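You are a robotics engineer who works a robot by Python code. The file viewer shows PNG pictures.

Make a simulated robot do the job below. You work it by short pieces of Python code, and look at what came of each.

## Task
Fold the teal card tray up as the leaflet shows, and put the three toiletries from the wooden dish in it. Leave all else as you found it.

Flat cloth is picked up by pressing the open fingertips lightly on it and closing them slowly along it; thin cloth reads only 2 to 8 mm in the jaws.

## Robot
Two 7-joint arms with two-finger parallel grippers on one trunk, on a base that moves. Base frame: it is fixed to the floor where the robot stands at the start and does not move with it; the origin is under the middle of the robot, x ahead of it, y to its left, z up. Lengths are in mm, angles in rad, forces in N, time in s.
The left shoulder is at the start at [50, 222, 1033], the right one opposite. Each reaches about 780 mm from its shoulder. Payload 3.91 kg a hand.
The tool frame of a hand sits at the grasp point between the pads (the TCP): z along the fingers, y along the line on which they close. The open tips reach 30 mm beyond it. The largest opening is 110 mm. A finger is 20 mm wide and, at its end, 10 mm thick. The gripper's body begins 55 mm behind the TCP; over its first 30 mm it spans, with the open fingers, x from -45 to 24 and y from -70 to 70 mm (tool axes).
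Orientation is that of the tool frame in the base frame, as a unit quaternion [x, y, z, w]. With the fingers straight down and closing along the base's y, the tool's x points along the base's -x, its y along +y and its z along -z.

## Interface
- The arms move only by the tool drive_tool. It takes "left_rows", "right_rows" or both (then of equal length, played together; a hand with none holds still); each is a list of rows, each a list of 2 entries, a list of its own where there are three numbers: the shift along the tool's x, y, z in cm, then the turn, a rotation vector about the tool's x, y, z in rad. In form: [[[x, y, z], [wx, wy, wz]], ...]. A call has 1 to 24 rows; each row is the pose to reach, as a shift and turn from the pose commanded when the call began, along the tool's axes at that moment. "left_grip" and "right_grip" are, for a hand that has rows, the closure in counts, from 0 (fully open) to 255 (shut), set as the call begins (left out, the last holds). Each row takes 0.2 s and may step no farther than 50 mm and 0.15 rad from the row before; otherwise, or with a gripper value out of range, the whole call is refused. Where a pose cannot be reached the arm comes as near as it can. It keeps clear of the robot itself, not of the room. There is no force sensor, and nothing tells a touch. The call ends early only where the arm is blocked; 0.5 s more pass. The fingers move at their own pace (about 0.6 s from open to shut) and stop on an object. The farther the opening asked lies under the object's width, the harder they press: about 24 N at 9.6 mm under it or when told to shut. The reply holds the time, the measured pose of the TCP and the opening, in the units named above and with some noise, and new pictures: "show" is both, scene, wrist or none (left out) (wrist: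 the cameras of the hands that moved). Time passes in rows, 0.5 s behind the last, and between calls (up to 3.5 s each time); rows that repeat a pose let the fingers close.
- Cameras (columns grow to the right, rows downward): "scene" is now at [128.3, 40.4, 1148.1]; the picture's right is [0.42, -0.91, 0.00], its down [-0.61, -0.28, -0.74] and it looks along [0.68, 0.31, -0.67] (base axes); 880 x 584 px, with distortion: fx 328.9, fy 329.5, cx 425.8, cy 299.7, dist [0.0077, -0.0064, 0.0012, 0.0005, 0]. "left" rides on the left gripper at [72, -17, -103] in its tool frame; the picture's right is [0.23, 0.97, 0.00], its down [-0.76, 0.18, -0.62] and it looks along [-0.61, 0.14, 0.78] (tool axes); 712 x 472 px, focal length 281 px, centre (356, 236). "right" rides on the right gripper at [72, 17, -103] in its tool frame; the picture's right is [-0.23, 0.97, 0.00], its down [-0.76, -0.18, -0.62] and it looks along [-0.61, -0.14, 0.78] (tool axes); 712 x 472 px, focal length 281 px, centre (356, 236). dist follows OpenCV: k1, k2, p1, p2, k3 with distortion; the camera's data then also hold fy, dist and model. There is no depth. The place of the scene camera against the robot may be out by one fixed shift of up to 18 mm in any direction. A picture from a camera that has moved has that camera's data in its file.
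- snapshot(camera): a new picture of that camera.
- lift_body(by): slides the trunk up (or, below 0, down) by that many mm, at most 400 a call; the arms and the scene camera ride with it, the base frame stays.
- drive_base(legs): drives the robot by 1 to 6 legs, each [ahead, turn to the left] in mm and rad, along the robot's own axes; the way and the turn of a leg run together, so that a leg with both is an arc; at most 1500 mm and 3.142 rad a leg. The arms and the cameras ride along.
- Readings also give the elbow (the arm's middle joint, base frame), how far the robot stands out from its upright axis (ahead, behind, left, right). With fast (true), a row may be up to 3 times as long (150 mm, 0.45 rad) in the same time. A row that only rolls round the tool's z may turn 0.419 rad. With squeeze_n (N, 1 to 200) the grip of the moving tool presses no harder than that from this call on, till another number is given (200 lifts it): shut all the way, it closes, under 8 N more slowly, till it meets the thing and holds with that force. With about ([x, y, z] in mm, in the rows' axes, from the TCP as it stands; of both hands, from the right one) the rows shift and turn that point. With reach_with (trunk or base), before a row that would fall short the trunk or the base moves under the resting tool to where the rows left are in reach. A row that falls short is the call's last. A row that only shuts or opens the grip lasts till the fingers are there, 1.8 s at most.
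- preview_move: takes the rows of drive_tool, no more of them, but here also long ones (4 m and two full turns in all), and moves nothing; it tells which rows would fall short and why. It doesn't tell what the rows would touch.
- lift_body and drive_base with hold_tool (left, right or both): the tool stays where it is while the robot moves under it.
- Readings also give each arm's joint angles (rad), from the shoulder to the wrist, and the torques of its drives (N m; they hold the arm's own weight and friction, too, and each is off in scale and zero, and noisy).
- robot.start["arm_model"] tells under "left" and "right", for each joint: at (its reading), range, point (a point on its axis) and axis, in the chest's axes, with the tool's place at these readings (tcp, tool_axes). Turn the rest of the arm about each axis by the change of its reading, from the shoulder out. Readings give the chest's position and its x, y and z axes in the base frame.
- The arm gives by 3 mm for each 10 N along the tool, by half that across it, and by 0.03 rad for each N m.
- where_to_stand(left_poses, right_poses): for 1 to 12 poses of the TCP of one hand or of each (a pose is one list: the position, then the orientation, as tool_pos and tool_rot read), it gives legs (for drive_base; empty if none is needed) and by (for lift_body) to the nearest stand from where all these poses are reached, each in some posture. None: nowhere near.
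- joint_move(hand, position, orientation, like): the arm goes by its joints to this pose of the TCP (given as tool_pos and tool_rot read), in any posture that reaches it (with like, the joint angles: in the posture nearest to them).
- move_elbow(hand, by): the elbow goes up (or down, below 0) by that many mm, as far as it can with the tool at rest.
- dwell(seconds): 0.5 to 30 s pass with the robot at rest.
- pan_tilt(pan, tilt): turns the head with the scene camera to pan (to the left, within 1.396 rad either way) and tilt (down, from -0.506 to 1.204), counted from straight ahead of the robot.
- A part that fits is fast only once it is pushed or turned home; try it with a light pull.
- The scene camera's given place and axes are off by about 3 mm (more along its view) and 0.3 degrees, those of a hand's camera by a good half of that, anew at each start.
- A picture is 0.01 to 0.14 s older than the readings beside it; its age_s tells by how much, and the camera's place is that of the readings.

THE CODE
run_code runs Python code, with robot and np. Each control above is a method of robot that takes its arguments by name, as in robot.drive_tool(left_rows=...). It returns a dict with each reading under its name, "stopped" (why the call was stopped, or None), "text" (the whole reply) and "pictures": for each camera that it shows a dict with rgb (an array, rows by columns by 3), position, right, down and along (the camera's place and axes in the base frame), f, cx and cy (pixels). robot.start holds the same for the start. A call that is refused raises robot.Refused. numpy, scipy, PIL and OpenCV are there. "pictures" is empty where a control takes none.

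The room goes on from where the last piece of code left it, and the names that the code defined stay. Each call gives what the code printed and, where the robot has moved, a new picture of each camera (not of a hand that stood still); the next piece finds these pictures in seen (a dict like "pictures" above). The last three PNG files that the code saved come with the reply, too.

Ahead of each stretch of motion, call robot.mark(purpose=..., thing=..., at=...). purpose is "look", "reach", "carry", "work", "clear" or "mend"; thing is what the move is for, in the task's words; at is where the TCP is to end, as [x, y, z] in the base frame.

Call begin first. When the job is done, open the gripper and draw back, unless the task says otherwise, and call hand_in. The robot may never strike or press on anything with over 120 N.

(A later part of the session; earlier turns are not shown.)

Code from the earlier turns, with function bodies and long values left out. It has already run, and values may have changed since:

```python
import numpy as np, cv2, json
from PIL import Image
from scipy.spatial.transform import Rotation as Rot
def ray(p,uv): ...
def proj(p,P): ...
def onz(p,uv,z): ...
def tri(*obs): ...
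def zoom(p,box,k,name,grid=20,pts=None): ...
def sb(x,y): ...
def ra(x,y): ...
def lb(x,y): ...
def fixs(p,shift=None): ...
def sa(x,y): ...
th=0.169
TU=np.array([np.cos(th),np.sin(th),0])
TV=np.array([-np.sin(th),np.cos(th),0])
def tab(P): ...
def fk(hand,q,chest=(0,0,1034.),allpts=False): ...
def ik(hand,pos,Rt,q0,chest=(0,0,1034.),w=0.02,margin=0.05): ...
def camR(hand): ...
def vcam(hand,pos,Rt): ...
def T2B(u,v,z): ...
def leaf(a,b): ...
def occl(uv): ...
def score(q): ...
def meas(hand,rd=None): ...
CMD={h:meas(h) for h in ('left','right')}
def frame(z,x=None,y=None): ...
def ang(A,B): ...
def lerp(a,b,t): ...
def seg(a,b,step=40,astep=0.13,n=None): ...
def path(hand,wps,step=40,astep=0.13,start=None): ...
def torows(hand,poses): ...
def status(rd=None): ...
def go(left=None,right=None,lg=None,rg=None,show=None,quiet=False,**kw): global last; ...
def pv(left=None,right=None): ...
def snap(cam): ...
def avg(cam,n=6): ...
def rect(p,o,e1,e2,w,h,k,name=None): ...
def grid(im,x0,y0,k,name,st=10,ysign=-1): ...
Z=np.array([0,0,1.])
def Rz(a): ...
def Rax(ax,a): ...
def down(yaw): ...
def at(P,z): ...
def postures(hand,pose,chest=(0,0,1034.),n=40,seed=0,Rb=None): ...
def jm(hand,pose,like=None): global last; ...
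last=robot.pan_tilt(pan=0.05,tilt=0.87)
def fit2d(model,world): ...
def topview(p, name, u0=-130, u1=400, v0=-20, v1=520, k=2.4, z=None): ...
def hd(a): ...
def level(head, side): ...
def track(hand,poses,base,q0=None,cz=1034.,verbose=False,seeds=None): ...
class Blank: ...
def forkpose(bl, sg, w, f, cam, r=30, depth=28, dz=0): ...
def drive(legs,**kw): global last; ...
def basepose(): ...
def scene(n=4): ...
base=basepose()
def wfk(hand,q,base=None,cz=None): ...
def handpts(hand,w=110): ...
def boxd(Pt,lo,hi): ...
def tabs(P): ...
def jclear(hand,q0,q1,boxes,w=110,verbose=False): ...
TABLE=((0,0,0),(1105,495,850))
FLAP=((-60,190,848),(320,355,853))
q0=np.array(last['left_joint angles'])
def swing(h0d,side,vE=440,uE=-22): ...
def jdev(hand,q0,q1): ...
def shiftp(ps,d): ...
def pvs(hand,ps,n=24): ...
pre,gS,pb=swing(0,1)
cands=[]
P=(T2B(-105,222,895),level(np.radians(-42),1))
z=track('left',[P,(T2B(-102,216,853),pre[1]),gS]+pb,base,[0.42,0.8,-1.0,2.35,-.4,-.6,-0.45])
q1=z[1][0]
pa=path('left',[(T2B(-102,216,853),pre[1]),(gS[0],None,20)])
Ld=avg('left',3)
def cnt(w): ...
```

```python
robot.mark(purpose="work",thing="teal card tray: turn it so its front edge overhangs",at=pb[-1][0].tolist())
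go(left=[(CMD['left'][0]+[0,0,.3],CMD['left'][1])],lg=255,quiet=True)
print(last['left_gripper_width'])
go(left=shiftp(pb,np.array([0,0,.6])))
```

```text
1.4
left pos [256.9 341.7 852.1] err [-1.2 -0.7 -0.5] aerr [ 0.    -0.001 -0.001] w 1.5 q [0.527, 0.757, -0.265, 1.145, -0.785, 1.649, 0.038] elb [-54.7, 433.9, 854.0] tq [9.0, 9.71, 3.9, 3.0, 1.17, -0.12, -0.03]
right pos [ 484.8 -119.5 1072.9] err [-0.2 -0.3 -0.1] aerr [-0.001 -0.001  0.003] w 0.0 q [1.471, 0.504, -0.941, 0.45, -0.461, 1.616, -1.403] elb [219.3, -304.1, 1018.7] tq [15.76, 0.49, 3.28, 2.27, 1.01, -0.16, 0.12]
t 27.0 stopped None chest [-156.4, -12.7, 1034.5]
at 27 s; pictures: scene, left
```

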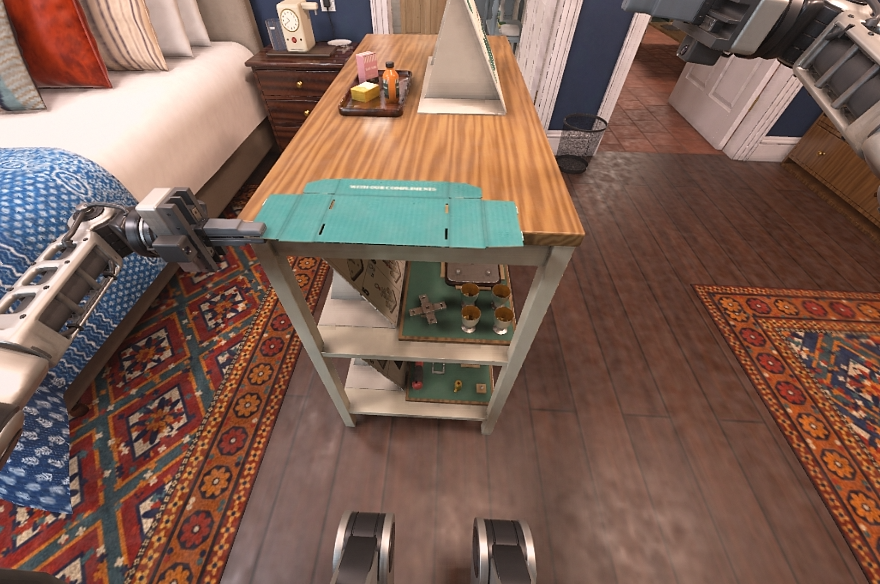

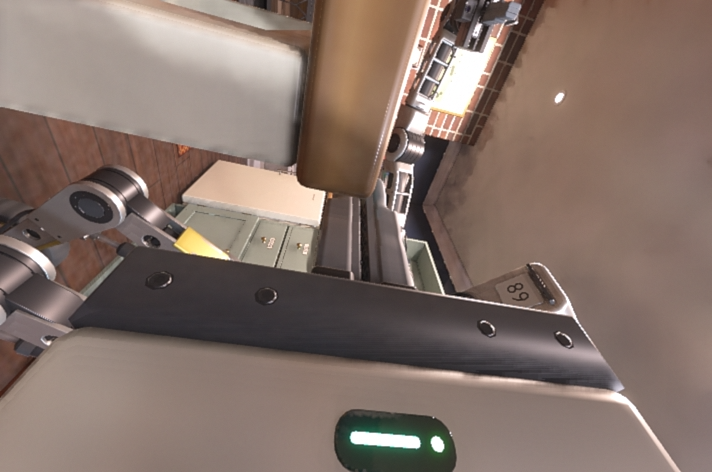

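```python
Cs=scene();topview(Cs,'a.png',u0=-80,u1=160,v0=-20,v1=520,k=2.7)
qr0=np.array(last['right_joint angles'])
BL=((-45,80,848),(125,470,853))
for hh in (45,30,15):
  for v in (150,210):
    for s1 in (0.5,):
      for side,q7 in ((1,2.5),(-1,-0.6)):
        P=(T2B(-100,v,900),level(np.radians(hh),side))
        z=track('right',[P,(T2B(-85,255,853),level(0,side))],base,[s1,0.7,-1.1,2.3,-.5,-.7,q7]);q1=z[1][0]
        print(hh,v,side,round(z[0],2),q1,z[1][1],jclear('right',qr0,q1,[TABLE,BL],w=0),jdev('right',qr0,q1))
```

```text
45 150 1 0.11 [ 0.452  0.878 -0.987  2.4   -0.328 -0.496  2.717] [ 0.298 -0.021 -1.212  1.885 -1.171 -1.349  2.707] (array([0., 0.]), 403, 900) 98
45 150 -1 0.11 [ 0.463  0.883 -0.999  2.4   -0.341 -0.499 -0.407] [ 0.31  -0.017 -1.221  1.885 -1.163 -1.361 -0.43 ] (array([0., 2.]), 404, 900) 98
45 210 1 0.18 [ 0.531  0.637 -1.101  2.332 -0.323 -0.653  2.601] [ 0.335 -0.008 -1.241  1.885 -1.146 -1.386  2.723] (array([0., 0.]), 453, 900) 115
45 210 -1 0.18 [ 0.543  0.642 -1.113  2.332 -0.332 -0.657 -0.523] [ 0.314 -0.015 -1.225  1.885 -1.16  -1.366 -0.428] (array([0., 0.]), 454, 900) 115
30 150 1 0.07 [ 0.353  0.692 -1.001  2.448 -0.522 -0.856  2.656] [ 0.316 -0.014 -1.226  1.885 -1.158 -1.368  2.715] (array([0., 0.]), 453, 897) 134
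30 150 -1 0.07 [ 0.366  0.698 -1.014  2.448 -0.527 -0.862 -0.472] [ 0.326 -0.011 -1.233  1.885 -1.152 -1.377 -0.423] (array([0., 0.]), 453, 897) 134
30 210 1 0.17 [ 0.403  0.444 -1.099  2.343 -0.569 -0.959  2.552] [ 0.334 -0.008 -1.24   1.885 -1.147 -1.385  2.723] (array([0., 0.]), 504, 897) 146
30 210 -1 0.17 [ 0.415  0.449 -1.11   2.343 -0.571 -0.966 -0.576] [ 0.344 -0.005 -1.248  1.885 -1.14  -1.395 -0.415] (array([0., 0.]), 504, 897) 146
15 150 1 0.09 [ 0.283  0.466 -1.045  2.419 -0.761 -1.145  2.575] [ 0.31  -0.017 -1.221  1.885 -1.163 -1.361  2.712] (array([0., 0.]), 517, 889) 170
15 150 -1 0.09 [ 0.267  0.458 -1.032  2.419 -0.761 -1.134 -0.58 ] [ 0.298 -0.021 -1.212  1.885 -1.171 -1.349 -0.435] (array([0., 0.]), 518, 888) 170
15 210 1 0.24 [ 0.321  0.241 -1.133  2.278 -0.843 -1.198  2.518] [ 0.31  -0.017 -1.221  1.885 -1.163 -1.361  2.712] (array([0., 0.]), 565, 881) 176
15 210 -1 0.24 [ 0.338  0.249 -1.147  2.278 -0.84  -1.213 -0.61 ] [ 0.325 -0.011 -1.233  1.885 -1.153 -1.376 -0.423] (array([0., 0.]), 564, 882) 177
at 27 s; pictures: a.png
```

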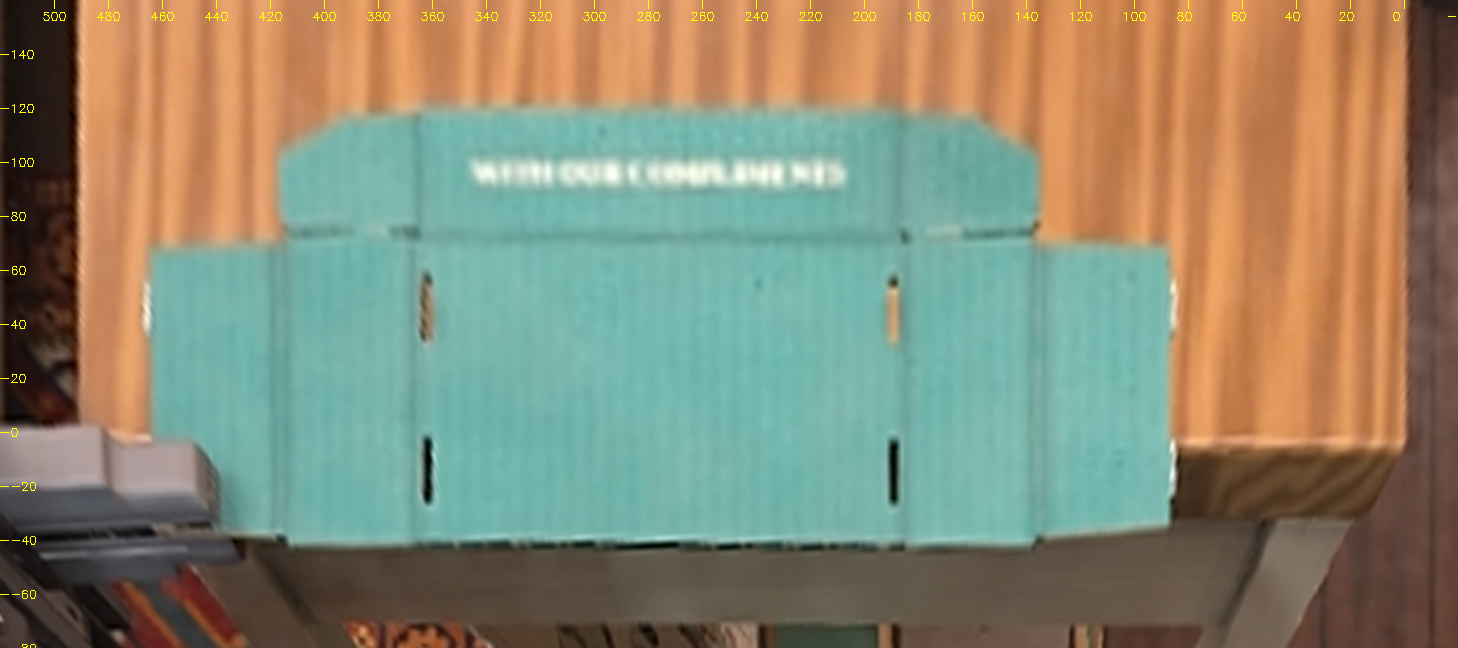

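```python
for hh,u,v,zz in ((45,-100,170,960),(45,-100,170,990),(40,-105,190,970),(45,-90,190,1000)):
    P=(T2B(u,v,zz),level(np.radians(hh),1))
    z=track('right',[P,(T2B(-85,255,853),level(0,1))],base,[.6,0.7,-1.1,2.3,-.5,-.7,2.5]);q1=z[1][0]
    print(hh,v,round(z[0],2),q1,z[1][1],jclear('right',qr0,q1,[TABLE,BL],w=0,verbose=zz==960),jdev('right',qr0,q1))
```

```text
[ 122.  -24. 1073.] [-0.11  0.99  0.1 ] [-171. -160. 1020.]
[ 137.   16. 1066.] [-0.01  0.99  0.13] [-179. -170.  996.]
[ 138.   55. 1056.] [0.09 0.98 0.17] [-189. -181.  974.]
[ 125.   91. 1044.] [0.18 0.96 0.21] [-202. -191.  953.]
[ 101.  124. 1029.] [0.27 0.94 0.23] [-216. -200.  934.]
[  65.  149. 1012.] [0.36 0.91 0.23] [-232. -210.  918.]
[ 19. 166. 994.] [0.44 0.88 0.19] [-249. -219.  903.]
[-36. 174. 976.] [0.52 0.85 0.12] [-268. -228.  891.]
[-97. 171. 959.] [0.57 0.82 0.01] [-287. -237.  882.]
45 170 -0.15 [ 0.74   0.823 -1.072  2.463 -0.1   -0.694  2.669] [ 0.438  0.023 -1.323  1.885 -1.075 -1.485  2.773] (array([26., 23.]), 389, 959) 96
45 170 -1.51 [ 0.577  0.655 -0.762  2.463  0.251 -0.76   2.249] [ 0.388  0.009 -1.283  1.885 -1.11  -1.438  2.748] (array([54., 51.]), 378, 988) 97
40 190 -0.43 [ 0.776  0.663 -1.126  2.463 -0.179 -0.916  2.655] [ 0.487  0.034 -1.363  1.885 -1.041 -1.531  2.798] (array([28., 25.]), 427, 968) 119
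45 190 0.06 [ 0.881  0.705 -1.036  2.455  0.088 -0.847  2.579] [ 0.428  0.02  -1.315  1.885 -1.083 -1.476  2.768] (array([78., 73.]), 403, 1000) 111
at 27 s; pictures: none, as the robot has not moved
```

```python
P=(T2B(-82,195,990),level(np.radians(45),1))
z=track('right',[P],base,[.85,0.7,-1.05,2.4,0,-.8,2.55]);q1=z[1][0];print(z[0],q1,jclear('right',qr0,q1,[TABLE,BL],w=0))
robot.mark(purpose="reach",thing="teal card tray, front edge of its floor",at=T2B(-36,272,852).tolist())
jm('right',P,q1)
ZM=851.6
gR=(T2B(-36,272,ZM),level(0,1))
pa=path('right',[(T2B(-84,268,ZM+3),gR[1]),(gR[0],None,16)])
LB=110.0   # TCP to back crease
def backfold(rho,cu,cz,v):
    z=TU*np.cos(rho)-Z*np.sin(rho)
    return (T2B(cu,v,cz)-LB*z, frame(z,x=TV))
f1=[backfold(np.radians(65)*t,74-102*t,ZM+1.5*min(1,3*t),272-40*t) for t in np.linspace(0,1,13)[1:]]
f2=[backfold(np.radians(65),-28*np.cos(p),ZM+1.5-28*np.sin(p),232) for p in np.radians([12,24,36,48,58])]
print(pvs('right',pa[::2]+pa[-1:]+f1[::2]+f2))
```

```text
0.0982011981693104 [ 0.859  0.686 -1.048  2.415  0.055 -0.815  2.575] (array([66., 61.]), 399, 990)
left pos [257.2 341.4 851.8] err [-0.9 -1.  -0.8] aerr [ 0.003 -0.003  0.001] w 1.5 q [0.525, 0.756, -0.264, 1.148, -0.787, 1.644, 0.038] elb [-54.7, 433.9, 854.0] tq [9.42, 10.38, 3.81, 3.02, 1.36, -0.12, 0.0]
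right pos [245.4  60.9 989.6] err [-1.  -0.5 -0.4] aerr [ 0.002  0.002 -0.002] w 0.0 q [0.986, 0.73, -1.182, 2.417, -0.021, -0.822, 2.735] elb [162.1, -370.1, 910.1] tq [9.52, 1.67, 5.19, 1.87, -0.71, 0.23, 0.22]
t 32.0 stopped None chest [-156.3, -12.6, 1034.7]
right hand would fall short: row 12, 13, 14, 15, 16, 17, 18 (row 12: joint 6 at its end ; short by 13.0 mm and 0.157 rad
at 32 s; pictures: scene, right
```

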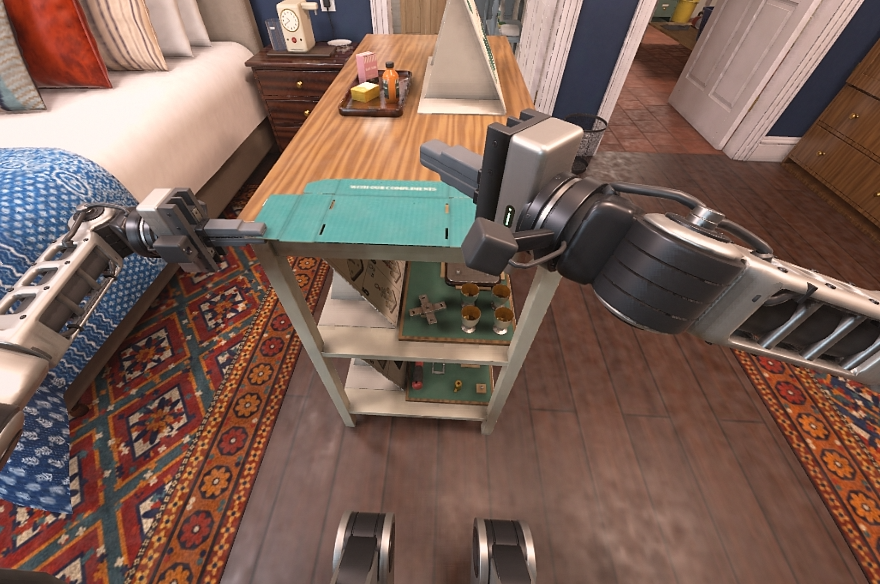

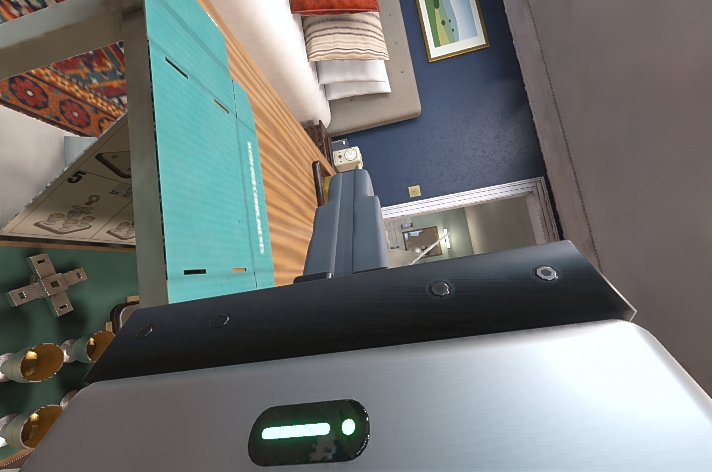

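```python
def bf(rho_d,psi_d,v1=232,s_=30):
    rho=np.radians(rho_d)
    f1=[backfold(rho*t,74-(74+s_)*t,ZM+1.5*min(1,3*t),272+(v1-272)*t) for t in np.linspace(0,1,11)[1:]]
    f2=[backfold(rho,-s_*np.cos(p),ZM+1.5*np.cos(p)-s_*np.sin(p),v1) for p in np.radians(np.linspace(0,psi_d,7)[1:])]
    return f1,f2
for rho_d in (40,48,55):
  for v1 in (232,200):
    f1,f2=bf(rho_d,115-rho_d,v1)
    print(rho_d,v1,pvs('right',pa[::2]+pa[-1:]+f1[1::2]+f2))
```

```text
40 232 right hand would fall short: row 12, 13, 14, 15, 16, 17 (row 12: the arm would meet the robot's body; short by 11.0 mm and 0.087 rad
40 200 right hand would fall short: row 12, 13, 14, 15, 16, 17 (row 12: the arm would meet the robot's body; short by 21.0 mm and 0.14 rad
48 232 right hand would fall short: row 12, 13, 14, 15, 16, 17, 18 (row 12: the arm would meet the robot's body; short by 18.0 mm and 0.175 rad
48 200 right hand would fall short: row 11, 12, 13, 14, 15, 16, 17, 18 (row 11: the arm would meet the robot's body; short by 3.0 mm and 0.017 rad
55 232 right hand would fall short: row 11, 12, 13, 14, 15, 16, 17, 18 (row 11: the arm would meet the robot's body; short by 8.0 mm and 0.07 rad
55 200 right hand would fall short: row 11, 12, 13, 14, 15, 16, 17, 18 (row 11: the arm would meet the robot's body; short by 9.0 mm and 0.07 rad
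at 32 s; pictures: scene
```

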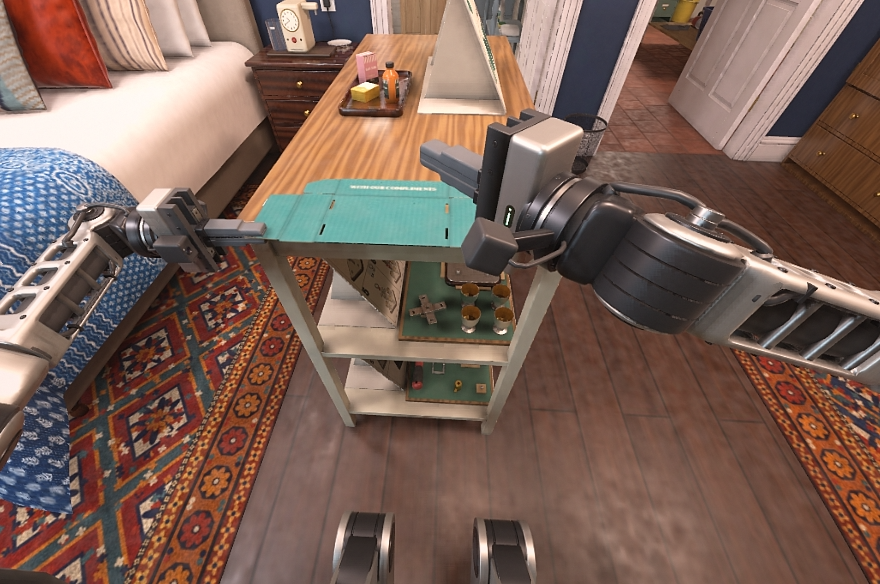

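```python
base=basepose()
def rob(P):
    bx,by,bh=basepose();return Rz(bh).T@(np.array(P)-[bx,by,0])
def sweep(hand,pose,qs):
    out=[]
    for q1 in np.arange(0.0,2.3,0.3):
        q=np.array(qs,float);q[0]=q1;q[2]=-1.0-.75*(q1-.1)
        z=track(hand,[pose],basepose(),q);q=z[1][0];PP=wfk(hand,q)[2]
        print('  ',round(z[0],2),q,'elb',rob(PP[3]).round(),'wr',rob(PP[5]).round())
f1,f2=bf(55,60,232)
print('grip');sweep('right',gR,[0,.1,0,1.9,-1,-1.4,2.7])
print('mid');sweep('right',f1[4],[0,.2,0,2,0,-1.2,2.3])
print('end');sweep('right',f2[-1],[0,.3,0,2,0.5,-1.2,2])
```

```text
grip
   0.28 [ 0.322 -0.122 -1.075  1.714 -1.163 -1.198  2.716] elb [ 152. -168.  760.] wr [265.  80. 852.]
   0.22 [ 0.438 -0.067 -1.179  1.714 -1.071 -1.316  2.777] elb [ 182. -184.  770.] wr [265.  80. 852.]
   0.15 [ 0.564 -0.024 -1.293  1.714 -0.97  -1.433  2.85 ] elb [ 214. -196.  787.] wr [265.  80. 852.]
   0.07 [ 0.685  0.004 -1.403  1.714 -0.87  -1.535  2.928] elb [ 241. -204.  806.] wr [265.  80. 852.]
   0.05 [ 0.72   0.009 -1.435  1.714 -0.84  -1.562  2.952] elb [ 248. -205.  813.] wr [265.  80. 852.]
   0.05 [ 0.72   0.009 -1.435  1.714 -0.84  -1.562  2.952] elb [ 248. -205.  813.] wr [265.  80. 852.]
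   0.05 [ 0.72   0.009 -1.435  1.714 -0.84  -1.562  2.952] elb [ 248. -205.  813.] wr [265.  80. 852.]
   0.05 [ 0.72   0.009 -1.435  1.714 -0.84  -1.562  2.952] elb [ 248. -205.  813.] wr [265.  80. 852.]
mid
   0.16 [ 0.483 -0.24  -1.005  2.013 -0.647 -1.788  2.286] elb [ 192. -135.  787.] wr [247.  60. 992.]
   0.14 [ 0.599 -0.173 -1.069  2.013 -0.536 -1.863  2.402] elb [ 221. -154.  800.] wr [247.  60. 992.]
   0.08 [ 0.726 -0.11  -1.145  2.013 -0.405 -1.929  2.539] elb [ 251. -172.  820.] wr [247.  60. 992.]
   0.05 [ 0.796 -0.08  -1.189  2.013 -0.33  -1.957  2.616] elb [ 266. -180.  833.] wr [247.  60. 992.]
   0.05 [ 0.796 -0.08  -1.189  2.013 -0.33  -1.957  2.616] elb [ 266. -180.  833.] wr [247.  60. 992.]
   0.05 [ 0.796 -0.08  -1.189  2.013 -0.33  -1.957  2.616] elb [ 266. -180.  833.] wr [247.  60. 992.]
   0.05 [ 0.796 -0.08  -1.189  2.013 -0.33  -1.957  2.616] elb [ 266. -180.  833.] wr [247.  60. 992.]
   0.05 [ 0.796 -0.08  -1.189  2.013 -0.33  -1.957  2.616] elb [ 266. -180.  833.] wr [247.  60. 992.]
end
   -1.58 [ 0.49  -0.351 -0.727  2.014 -0.409 -1.957  2.083] elb [ 193. -107.  799.] wr [ 294.   24. 1035.]
   -0.75 [ 1.255  0.1   -1.169  1.928  0.716 -1.957  2.952] elb [ 336. -234.  950.] wr [ 316.   28. 1070.]
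   -0.75 [ 1.255  0.1   -1.169  1.928  0.716 -1.957  2.952] elb [ 336. -234.  950.] wr [ 316.   28. 1070.]
   -0.75 [ 1.255  0.1   -1.169  1.928  0.716 -1.957  2.952] elb [ 336. -234.  950.] wr [ 316.   28. 1070.]
   -0.75 [ 1.255  0.1   -1.169  1.928  0.716 -1.957  2.952] elb [ 336. -234.  950.] wr [ 316.   28. 1070.]
   -0.75 [ 1.255  0.1   -1.169  1.928  0.716 -1.957  2.952] elb [ 336. -234.  950.] wr [ 316.   28. 1070.]
   -0.75 [ 1.255  0.1   -1.169  1.928  0.716 -1.957  2.952] elb [ 336. -234.  950.] wr [ 316.   28. 1070.]
   -0.75 [ 1.255  0.1   -1.169  1.928  0.716 -1.957  2.952] elb [ 336. -234.  950.] wr [ 316.   28. 1070.]
at 32 s; pictures: none, as the robot has not moved
```

```python
FL=Rot.from_rotvec([0,0,np.pi]).as_matrix()
def flip(p): return (p[0],p[1]@FL)
for v1 in (200,):
    f1,f2=bf(55,60,v1)
    print('grip');sweep('right',flip(gR),[0,.1,0,1.9,-1,-1.4,-.4])
    print('mid');sweep('right',flip(f1[4]),[0,.2,0,2,0,-1.2,0])
    print('end1');sweep('right',flip(f1[-1]),[0,.2,0,2,0,-1.2,0])
    print('end');sweep('right',flip(f2[-1]),[0,.3,0,2,0.5,-1.2,0])
```

```text
grip
   0.28 [ 0.327 -0.12  -1.079  1.714 -1.159 -1.202 -0.423] elb [ 153. -169.  760.] wr [265.  80. 852.]
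   0.35 [ 0.48  -0.051 -1.216  1.714 -1.038 -1.356 -0.341] elb [ 193. -188.  775.] wr [265.  80. 852.]
   0.38 [ 0.571 -0.022 -1.299  1.714 -0.965 -1.439 -0.287] elb [ 215. -196.  788.] wr [265.  80. 852.]
   0.41 [ 0.703  0.006 -1.419  1.714 -0.855 -1.549 -0.202] elb [ 245. -204.  809.] wr [265.  80. 852.]
   0.36 [ 0.833  0.018 -1.538  1.714 -0.74  -1.645 -0.108] elb [ 271. -208.  835.] wr [265.  80. 852.]
   0.28 [ 0.955  0.016 -1.651  1.714 -0.623 -1.725 -0.009] elb [ 292. -207.  861.] wr [265.  80. 852.]
   0.22 [ 1.068  0.001 -1.753  1.714 -0.506 -1.787  0.092] elb [ 309. -203.  888.] wr [265.  80. 852.]
   0.18 [ 1.163 -0.021 -1.841  1.714 -0.4   -1.832  0.185] elb [ 321. -197.  912.] wr [265.  80. 852.]
mid
   0.07 [ 0.735 -0.056 -1.141  2.067 -0.374 -1.941 -0.596] elb [ 255. -187.  821.] wr [247.  44. 992.]
   0.05 [ 0.776 -0.038 -1.167  2.067 -0.33  -1.957 -0.549] elb [ 263. -193.  828.] wr [247.  44. 992.]
   0.05 [ 0.776 -0.038 -1.167  2.067 -0.33  -1.957 -0.549] elb [ 263. -193.  828.] wr [247.  44. 992.]
   0.05 [ 0.776 -0.038 -1.167  2.067 -0.33  -1.957 -0.549] elb [ 263. -193.  828.] wr [247.  44. 992.]
   0.09 [ 1.502  0.078 -1.672  2.067  0.428 -1.918  0.265] elb [ 347. -226. 1012.] wr [247.  44. 992.]
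   0.15 [ 1.62   0.061 -1.756  2.067  0.533 -1.861  0.379] elb [ 348. -221. 1046.] wr [247.  44. 992.]
   0.16 [ 1.642  0.057 -1.771  2.067  0.552 -1.849  0.4  ] elb [ 348. -220. 1052.] wr [247.  44. 992.]
   0.25 [ 1.795  0.017 -1.876  2.067  0.675 -1.755  0.536] elb [ 342. -208. 1095.] wr [247.  44. 992.]
end1
   -2.23 [ 0.418 -0.351 -0.695  2.175 -0.494 -1.957 -1.195] elb [ 176. -108.  790.] wr [ 272.   -9. 1043.]
   0.05 [ 1.499  0.203 -1.279  2.05   0.999 -1.957  0.065] elb [ 345. -263. 1019.] wr [ 289.    8. 1100.]
   0.05 [ 1.499  0.203 -1.279  2.05   0.999 -1.957  0.065] elb [ 345. -263. 1019.] wr [ 289.    8. 1100.]
   0.09 [ 1.548  0.216 -1.322  2.05   1.039 -1.914  0.094] elb [ 345. -267. 1033.] wr [ 289.    8. 1100.]
   0.19 [ 1.653  0.237 -1.412  2.05   1.117 -1.818  0.147] elb [ 343. -273. 1062.] wr [ 289.    8. 1100.]
   0.26 [ 1.733  0.247 -1.482  2.05   1.17  -1.745  0.181] elb [ 339. -276. 1084.] wr [ 289.    8. 1100.]
   0.43 [ 1.912  0.249 -1.637  2.05   1.278 -1.577  0.242] elb [ 327. -276. 1132.] wr [ 289.    8. 1100.]
   0.46 [ 2.078  0.226 -1.781  2.05   1.372 -1.415  0.283] elb [ 309. -270. 1174.] wr [ 289.    8. 1100.]
end
   0.05 [ 1.369  0.202 -1.26   2.022  0.855 -1.957 -0.023] elb [ 341. -263.  982.] wr [ 304.    8. 1073.]
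   0.05 [ 1.369  0.202 -1.26   2.022  0.855 -1.957 -0.023] elb [ 341. -263.  982.] wr [ 304.    8. 1073.]
   0.05 [ 1.369  0.202 -1.26   2.022  0.855 -1.957 -0.023] elb [ 341. -263.  982.] wr [ 304.    8. 1073.]
   0.13 [ 1.473  0.229 -1.351  2.022  0.943 -1.873  0.048] elb [ 343. -271. 1010.] wr [ 304.    8. 1073.]
   0.24 [ 1.592  0.249 -1.457  2.022  1.032 -1.772  0.117] elb [ 343. -276. 1043.] wr [ 304.    8. 1073.]
   0.4 [ 1.775  0.255 -1.62   2.022  1.151 -1.609  0.202] elb [ 337. -278. 1093.] wr [ 304.    8. 1073.]
   0.49 [ 1.951  0.233 -1.777  2.022  1.254 -1.444  0.266] elb [ 325. -272. 1140.] wr [ 304.    8. 1073.]
   0.49 [ 2.108  0.189 -1.915  2.022  1.342 -1.286  0.311] elb [ 308. -260. 1180.] wr [ 304.    8. 1073.]
at 32 s; pictures: none, as the robot has not moved
```

```python
gL=(T2B(-36,276,ZM),level(0,1))
p0=CMD['left']
pl=path('left',[(p0[0],None),(p0[0]-TU*46,None,24),(T2B(-88,300,ZM+1),level(np.radians(-25),1)),(T2B(-78,276,ZM),gL[1]),(gL[0],None,16)])
Rready=Rax(TV,np.radians(-15))@down(th)
pr=path('right',[(T2B(-20,30,1020),Rready)])
print(len(pl),len(pr),Rready[:,2])
print(pvs('left',pl));print(pvs('right',pr))
print([round(boxd(tabs(handpts('left',34)@Rr.T+p),*TABLE)) for p,Rr in pl])
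def bfl(rho_d,psi_d,v1=250,s_=30):
    rho=np.radians(rho_d)
    f1=[backfold(rho*t,74-(74+s_)*t,ZM+1.5*min(1,3*t),276+(v1-276)*t) for t in np.linspace(0,1,11)[1:]]
    f2=[backfold(rho,-s_*np.cos(p),ZM+1.5*np.cos(p)-s_*np.sin(p),v1) for p in np.radians(np.linspace(0,psi_d,7)[1:])]
    return f1,f2
for rho_d in (40,55):
    f1,f2=bfl(rho_d,115-rho_d,276);print(rho_d,pvs('left',pl[::3]+pl[-1:]+f1[1::2]+f2))
```

```text
19 13 [ 0.255  0.044 -0.966]
every row is in reach
every row is in reach
[12, 35, 57, 57, 50, 43, 44, 54, 54, 54, 55, 57, 54, 52, 50, 48, 34, 20, 6]
40 left hand would fall short: row 13, 14, 15, 16 (row 13: the arm would meet the robot's body; short by 12.0 mm and 0.105 rad
55 left hand would fall short: row 12, 13, 14, 15, 16, 17, 18, 19 (row 12: the arm would meet the robot's body; short by 10.0 mm and 0.105 rad
at 32 s; pictures: scene
```

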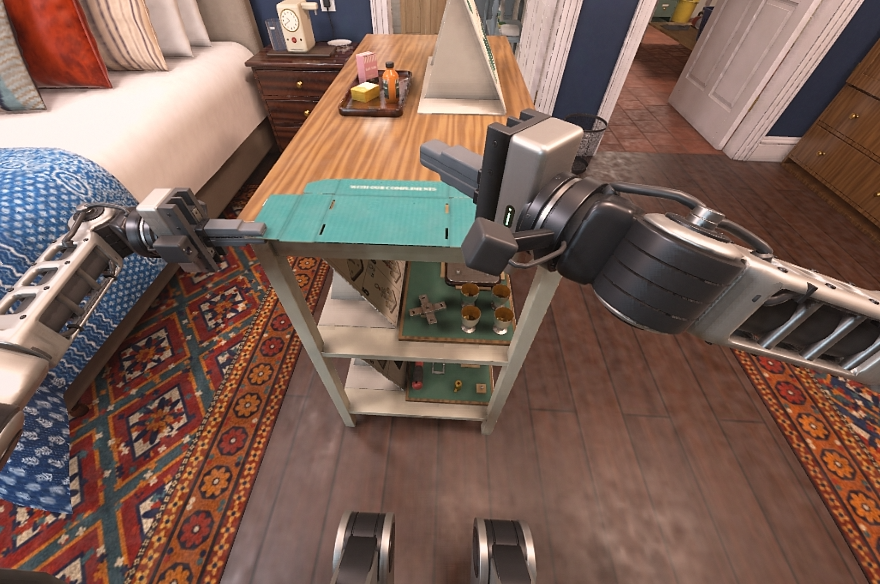

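```python
robot.mark(purpose="reach",thing="teal card tray, front edge of its floor",at=gL[0].tolist())
go(left=[pl[0]]+pl,right=pr,lg=cnt(26))
f1,f2=bfl(50,65,276);print(pvs('left',f1+f2))
```

```text
left pos [277.2 150.7 852.8] err [-0.9  1.7  1.2] aerr [ 0.001  0.001 -0.002] w 25.4 q [0.309, 0.452, -0.986, 2.159, -0.888, -1.176, -0.365] elb [-74.6, 344.3, 773.0] tq [5.99, 0.54, 2.53, 4.07, -0.94, 0.41, -0.03]
right pos [ 336.5  -90.9 1021.4] err [ 1.3 -0.1  1.4] aerr [0.003 0.004 0.001] w 0.0 q [1.969, 0.693, -1.529, 1.714, 1.696, -1.681, 1.037] elb [181.9, -358.1, 1129.8] tq [11.28, -0.36, 5.78, -1.86, -0.2, 0.09, 0.15]
t 36.6 stopped None chest [-156.3, -12.7, 1034.1]
every row is in reach
at 37 s; pictures: scene, right, left
```

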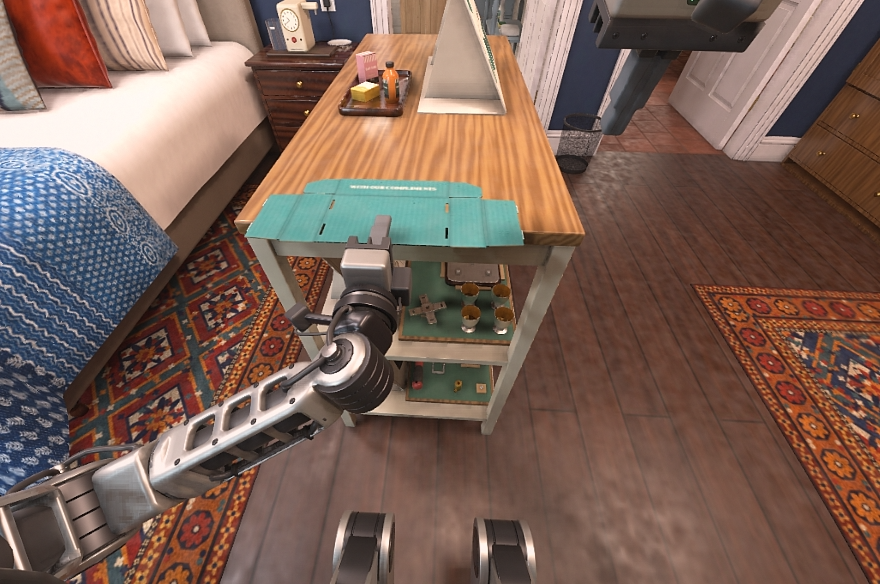

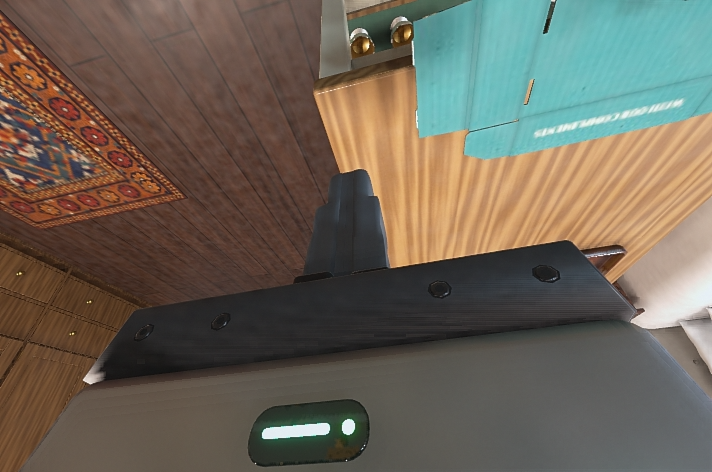

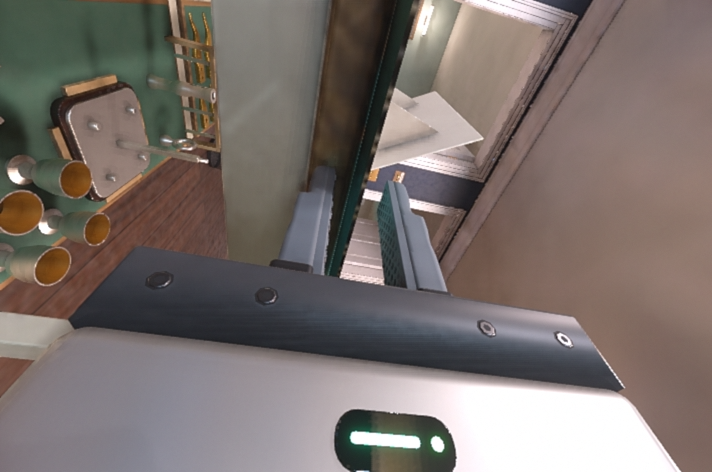

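```python
robot.mark(purpose="work",thing="teal card tray: fold the back wall up",at=f2[-1][0].tolist())
go(left=[CMD['left']],lg=255,quiet=True);print(last['left_gripper_width'])
go(left=f1)
```

```text
1.3
left pos [214.1 138.1 938.5] err [-0.2 -0.   1.1] aerr [-0.    -0.01  -0.004] w 1.4 q [1.787, 0.595, -1.562, 2.358, 1.094, -1.66, 0.162] elb [76.6, 406.3, 1087.5] tq [8.22, -1.32, 3.83, -0.82, 0.23, 0.08, -0.06]
right pos [ 335.9  -91.  1022. ] err [ 0.7 -0.2  2. ] aerr [0.003 0.004 0.001] w 0.0 q [1.965, 0.695, -1.52, 1.716, 1.695, -1.686, 1.037] elb [180.9, -359.1, 1128.6] tq [11.61, -0.95, 5.81, -1.66, -0.22, 0.11, 0.18]
t 41.6 stopped None chest [-155.8, -12.5, 1034.0]
at 42 s; pictures: scene, left
```

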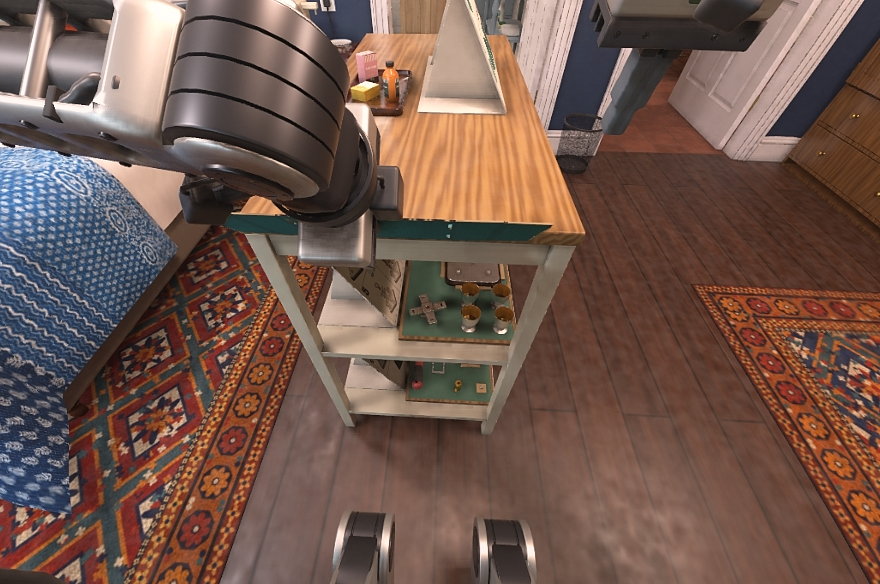

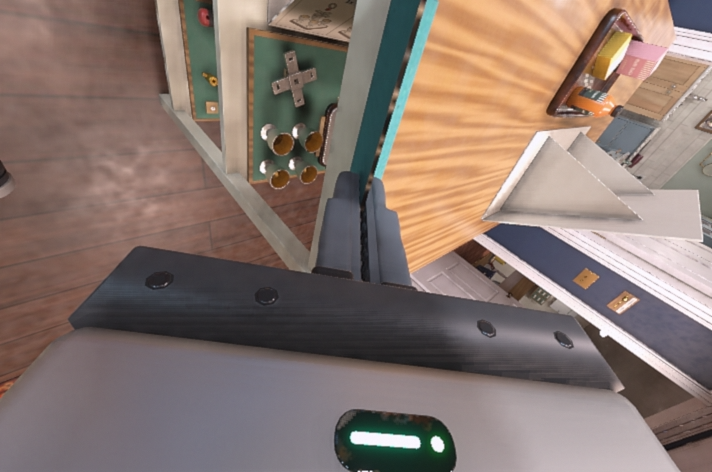

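```python
def model(bk=0,eL=0,eR=0,wL=0,wR=0,fL=0,fR=0):
    # panels in floor frame (a,b,n); angles in degrees
    r=np.radians;P={}
    P['floor']=np.array([(-91.5,0,0),(91.5,0,0),(91.5,112,0),(-91.5,112,0)],float)
    up=np.array([0,np.cos(r(bk)),np.sin(r(bk))]);nb=np.array([0,-np.sin(r(bk)),np.cos(r(bk))]);c=np.array([0,112.,0]);ax=np.array([1.,0,0])
    P['back']=np.array([c-90*ax,c+90*ax,c+90*ax+47*up,c-90*ax+47*up])
    for sg,n,e,w,f in ((-1,'L',eL,wL,fL),(1,'R',eR,wR,fR)):
        de=sg*ax*np.cos(r(e))+nb*np.sin(r(e));h=c+sg*89.5*ax
        P['ear'+n]=np.array([h+de*x+up*y for x,y in ((0,2.5),(48,2.5),(51.5,6),(51.5,30),(26,44.5),(0,46))])
        d=lambda t:np.array([sg*np.cos(r(t)),0,np.sin(r(t))]);B=np.array([0,1.,0])
        p0=np.array([sg*91.5,0,0]);p1=p0+48*d(w);p2=p1+4.5*d(w+f/2);p3=p2+45.5*d(w+f)
        P['wall'+n]=np.array([p0-B,p1-B,p1+113*B,p0+113*B])
        P['flap'+n]=np.array([p2+2*B,p3+5*B,p3+107*B,p2+110*B])
        for j,b0 in enumerate((14,74)):
            P['slot%s%d'%(n,j)]=np.array([(sg*85,b0,0),(sg*89,b0,0),(sg*89,b0+24,0),(sg*85,b0+24,0)],float)
    return P
def overlay(p,pose,name,box=None,k=2,**kw):
    O,Rm=pose
    box=box or (0,0,p['rgb'].shape[1],p['rgb'].shape[0])
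    im=Image.fromarray(p['rgb']).crop(box);a=np.array(im.resize((int(im.width*k),int(im.height*k)),Image.BICUBIC)).copy()
    for n,Q in model(**kw).items():
        Wd=Q@Rm.T+O
        for i in range(len(Wd)):
            S=np.linspace(Wd[i],Wd[(i+1)%len(Wd)],12);ok=(S-p['position'])@p['along']>15
            uv=(proj(p,S)+.5-box[:2])*k
            for j in range(11):
                if ok[j] and ok[j+1] and np.abs(uv[j:j+2]).max()<5000: cv2.line(a,tuple(uv[j].round().astype(int).tolist()),tuple(uv[j+1].round().astype(int).tolist()),(255,0,0),1,cv2.LINE_AA)
    Image.fromarray(a).save(name)
def heldpose():
    p,Rr=meas('left');Rm=np.stack([-Rr[:,0],Rr[:,2],np.cross(-Rr[:,0],Rr[:,2])],1)
    return p+Rm@GOFF,Rm
GOFF=np.array([0,-1.5,0.])
Rc=avg('right',3);Lc=avg('left',3);Cs=scene()
overlay(Rc,heldpose(),'a.png',(300,0,712,260),3,bk=50)
overlay(Lc,heldpose(),'b.png',(300,0,500,260),4,bk=50)
overlay(Cs,heldpose(),'c.png',(200,150,600,300),3,bk=50)
```

```text
at 42 s; pictures: a.png, b.png, c.png
```

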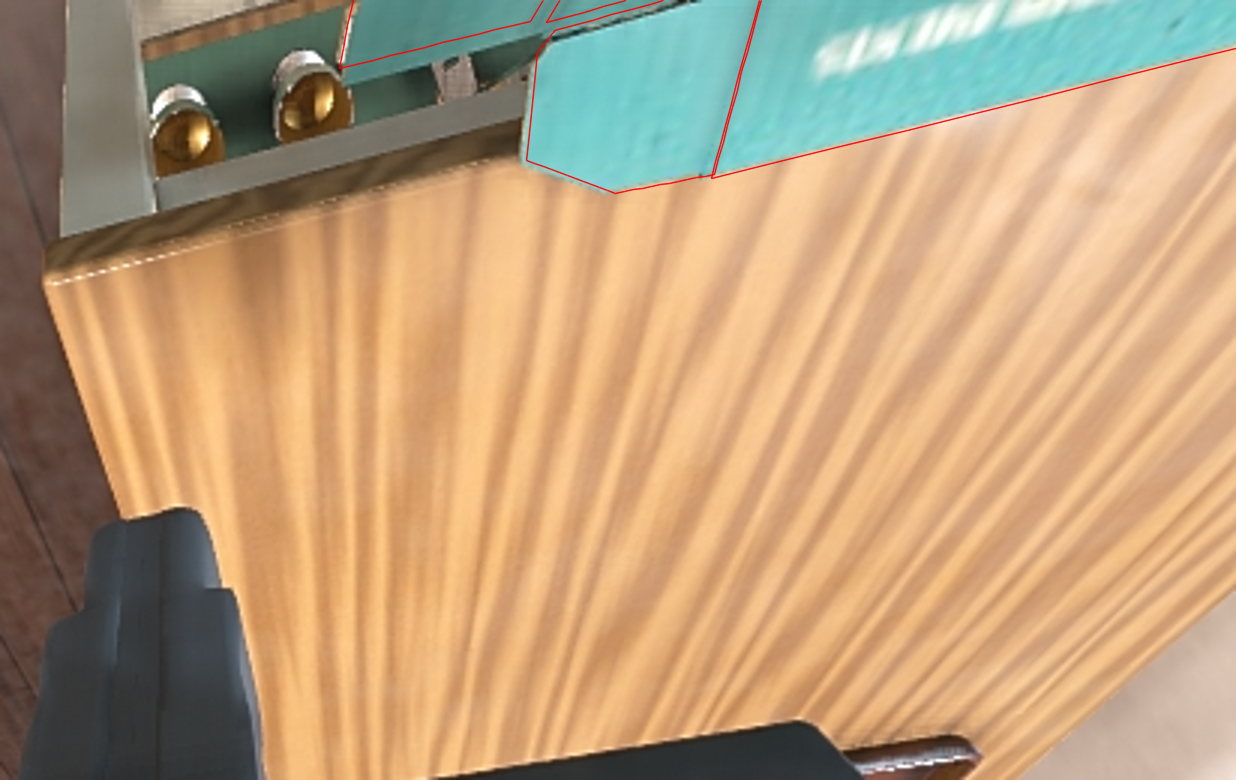

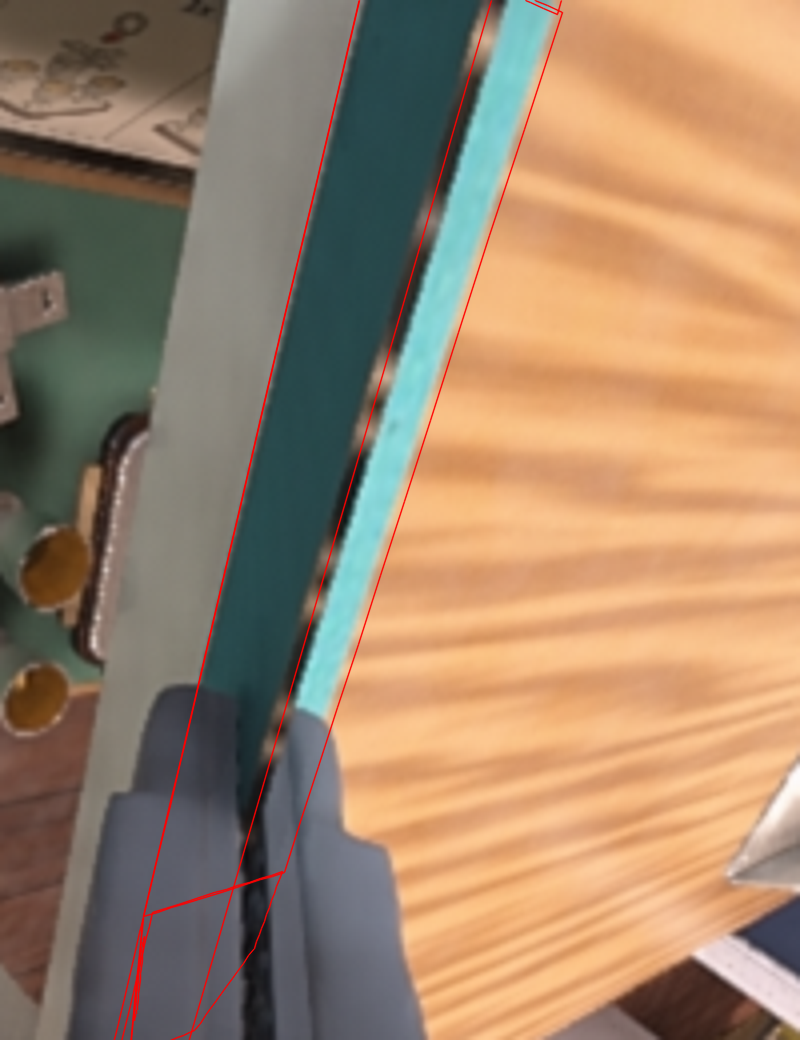

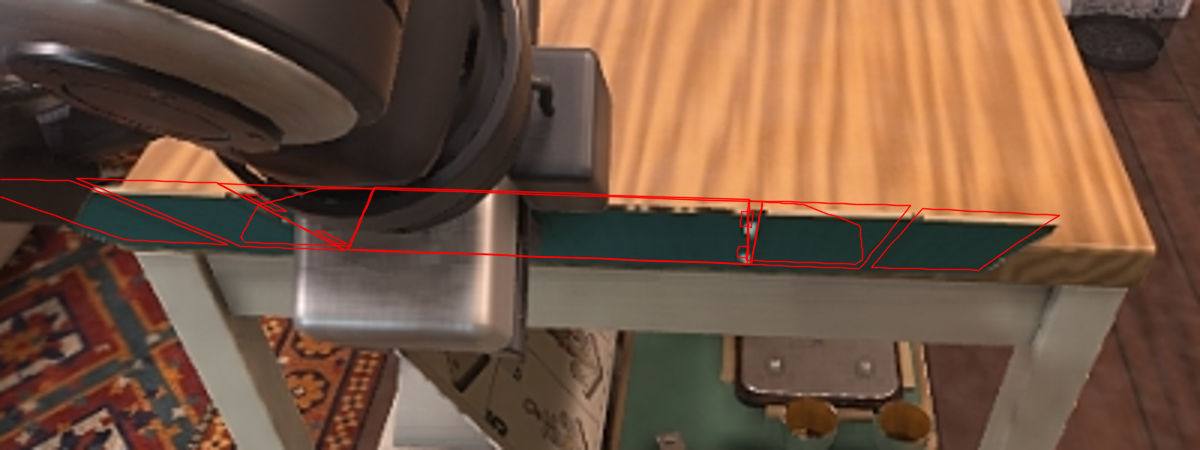

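```python
go(left=f2,quiet=True);status()
Lf=avg('left',2);hp=heldpose()
overlay(Lf,hp,'a.png',(300,0,560,260),3,bk=115)
up=[f2[4],f2[2],f2[0],backfold(np.radians(48),-28,ZM+12,272),backfold(np.radians(42),-12,ZM+25,262)]
go(left=up)
Lc=avg('left',3);Rc=avg('right',3)
overlay(Lc,heldpose(),'b.png',(300,0,560,260),3,bk=90)
overlay(Rc,heldpose(),'c.png',(400,0,712,160),4,bk=90)
```

```text
left pos [229.  140.2 909.9] err [-2.4 -0.8  0.6] aerr [-0.002 -0.001 -0.009] w 1.3 q [1.717, 0.604, -1.627, 2.318, 0.988, -1.599, 0.136] elb [79.7, 405.4, 1069.8] tq [9.31, 1.42, 4.53, -1.6, -0.69, -0.31, -0.11]
right pos [ 335.8  -91.3 1022. ] err [ 0.6 -0.5  2. ] aerr [0.003 0.004 0.001] w 0.0 q [1.965, 0.695, -1.52, 1.716, 1.695, -1.686, 1.037] elb [180.9, -359.1, 1128.6] tq [11.57, -0.67, 5.86, -1.7, -0.15, 0.07, 0.14]
t 43.3 stopped None chest [-155.9, -12.8, 1033.9]
left pos [222.4 122.8 950.7] err [-1.1 -2.7  0.5] aerr [0.003 0.    0.001] w 1.3 q [1.815, 0.517, -1.593, 2.363, 0.981, -1.709, 0.234] elb [87.5, 388.0, 1098.5] tq [8.8, 0.51, 4.48, -1.43, -0.8, -0.14, -0.11]
right pos [ 336.   -91.1 1021.9] err [ 0.8 -0.3  1.9] aerr [0.003 0.004 0.001] w 0.0 q [1.965, 0.695, -1.52, 1.714, 1.695, -1.688, 1.037] elb [180.9, -359.1, 1128.6] tq [11.91, -0.67, 5.9, -1.6, -0.2, 0.14, 0.16]
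t 44.8 stopped None chest [-155.6, -12.6, 1033.7]
at 45 s; pictures: scene, left, a.png, b.png, c.png
```

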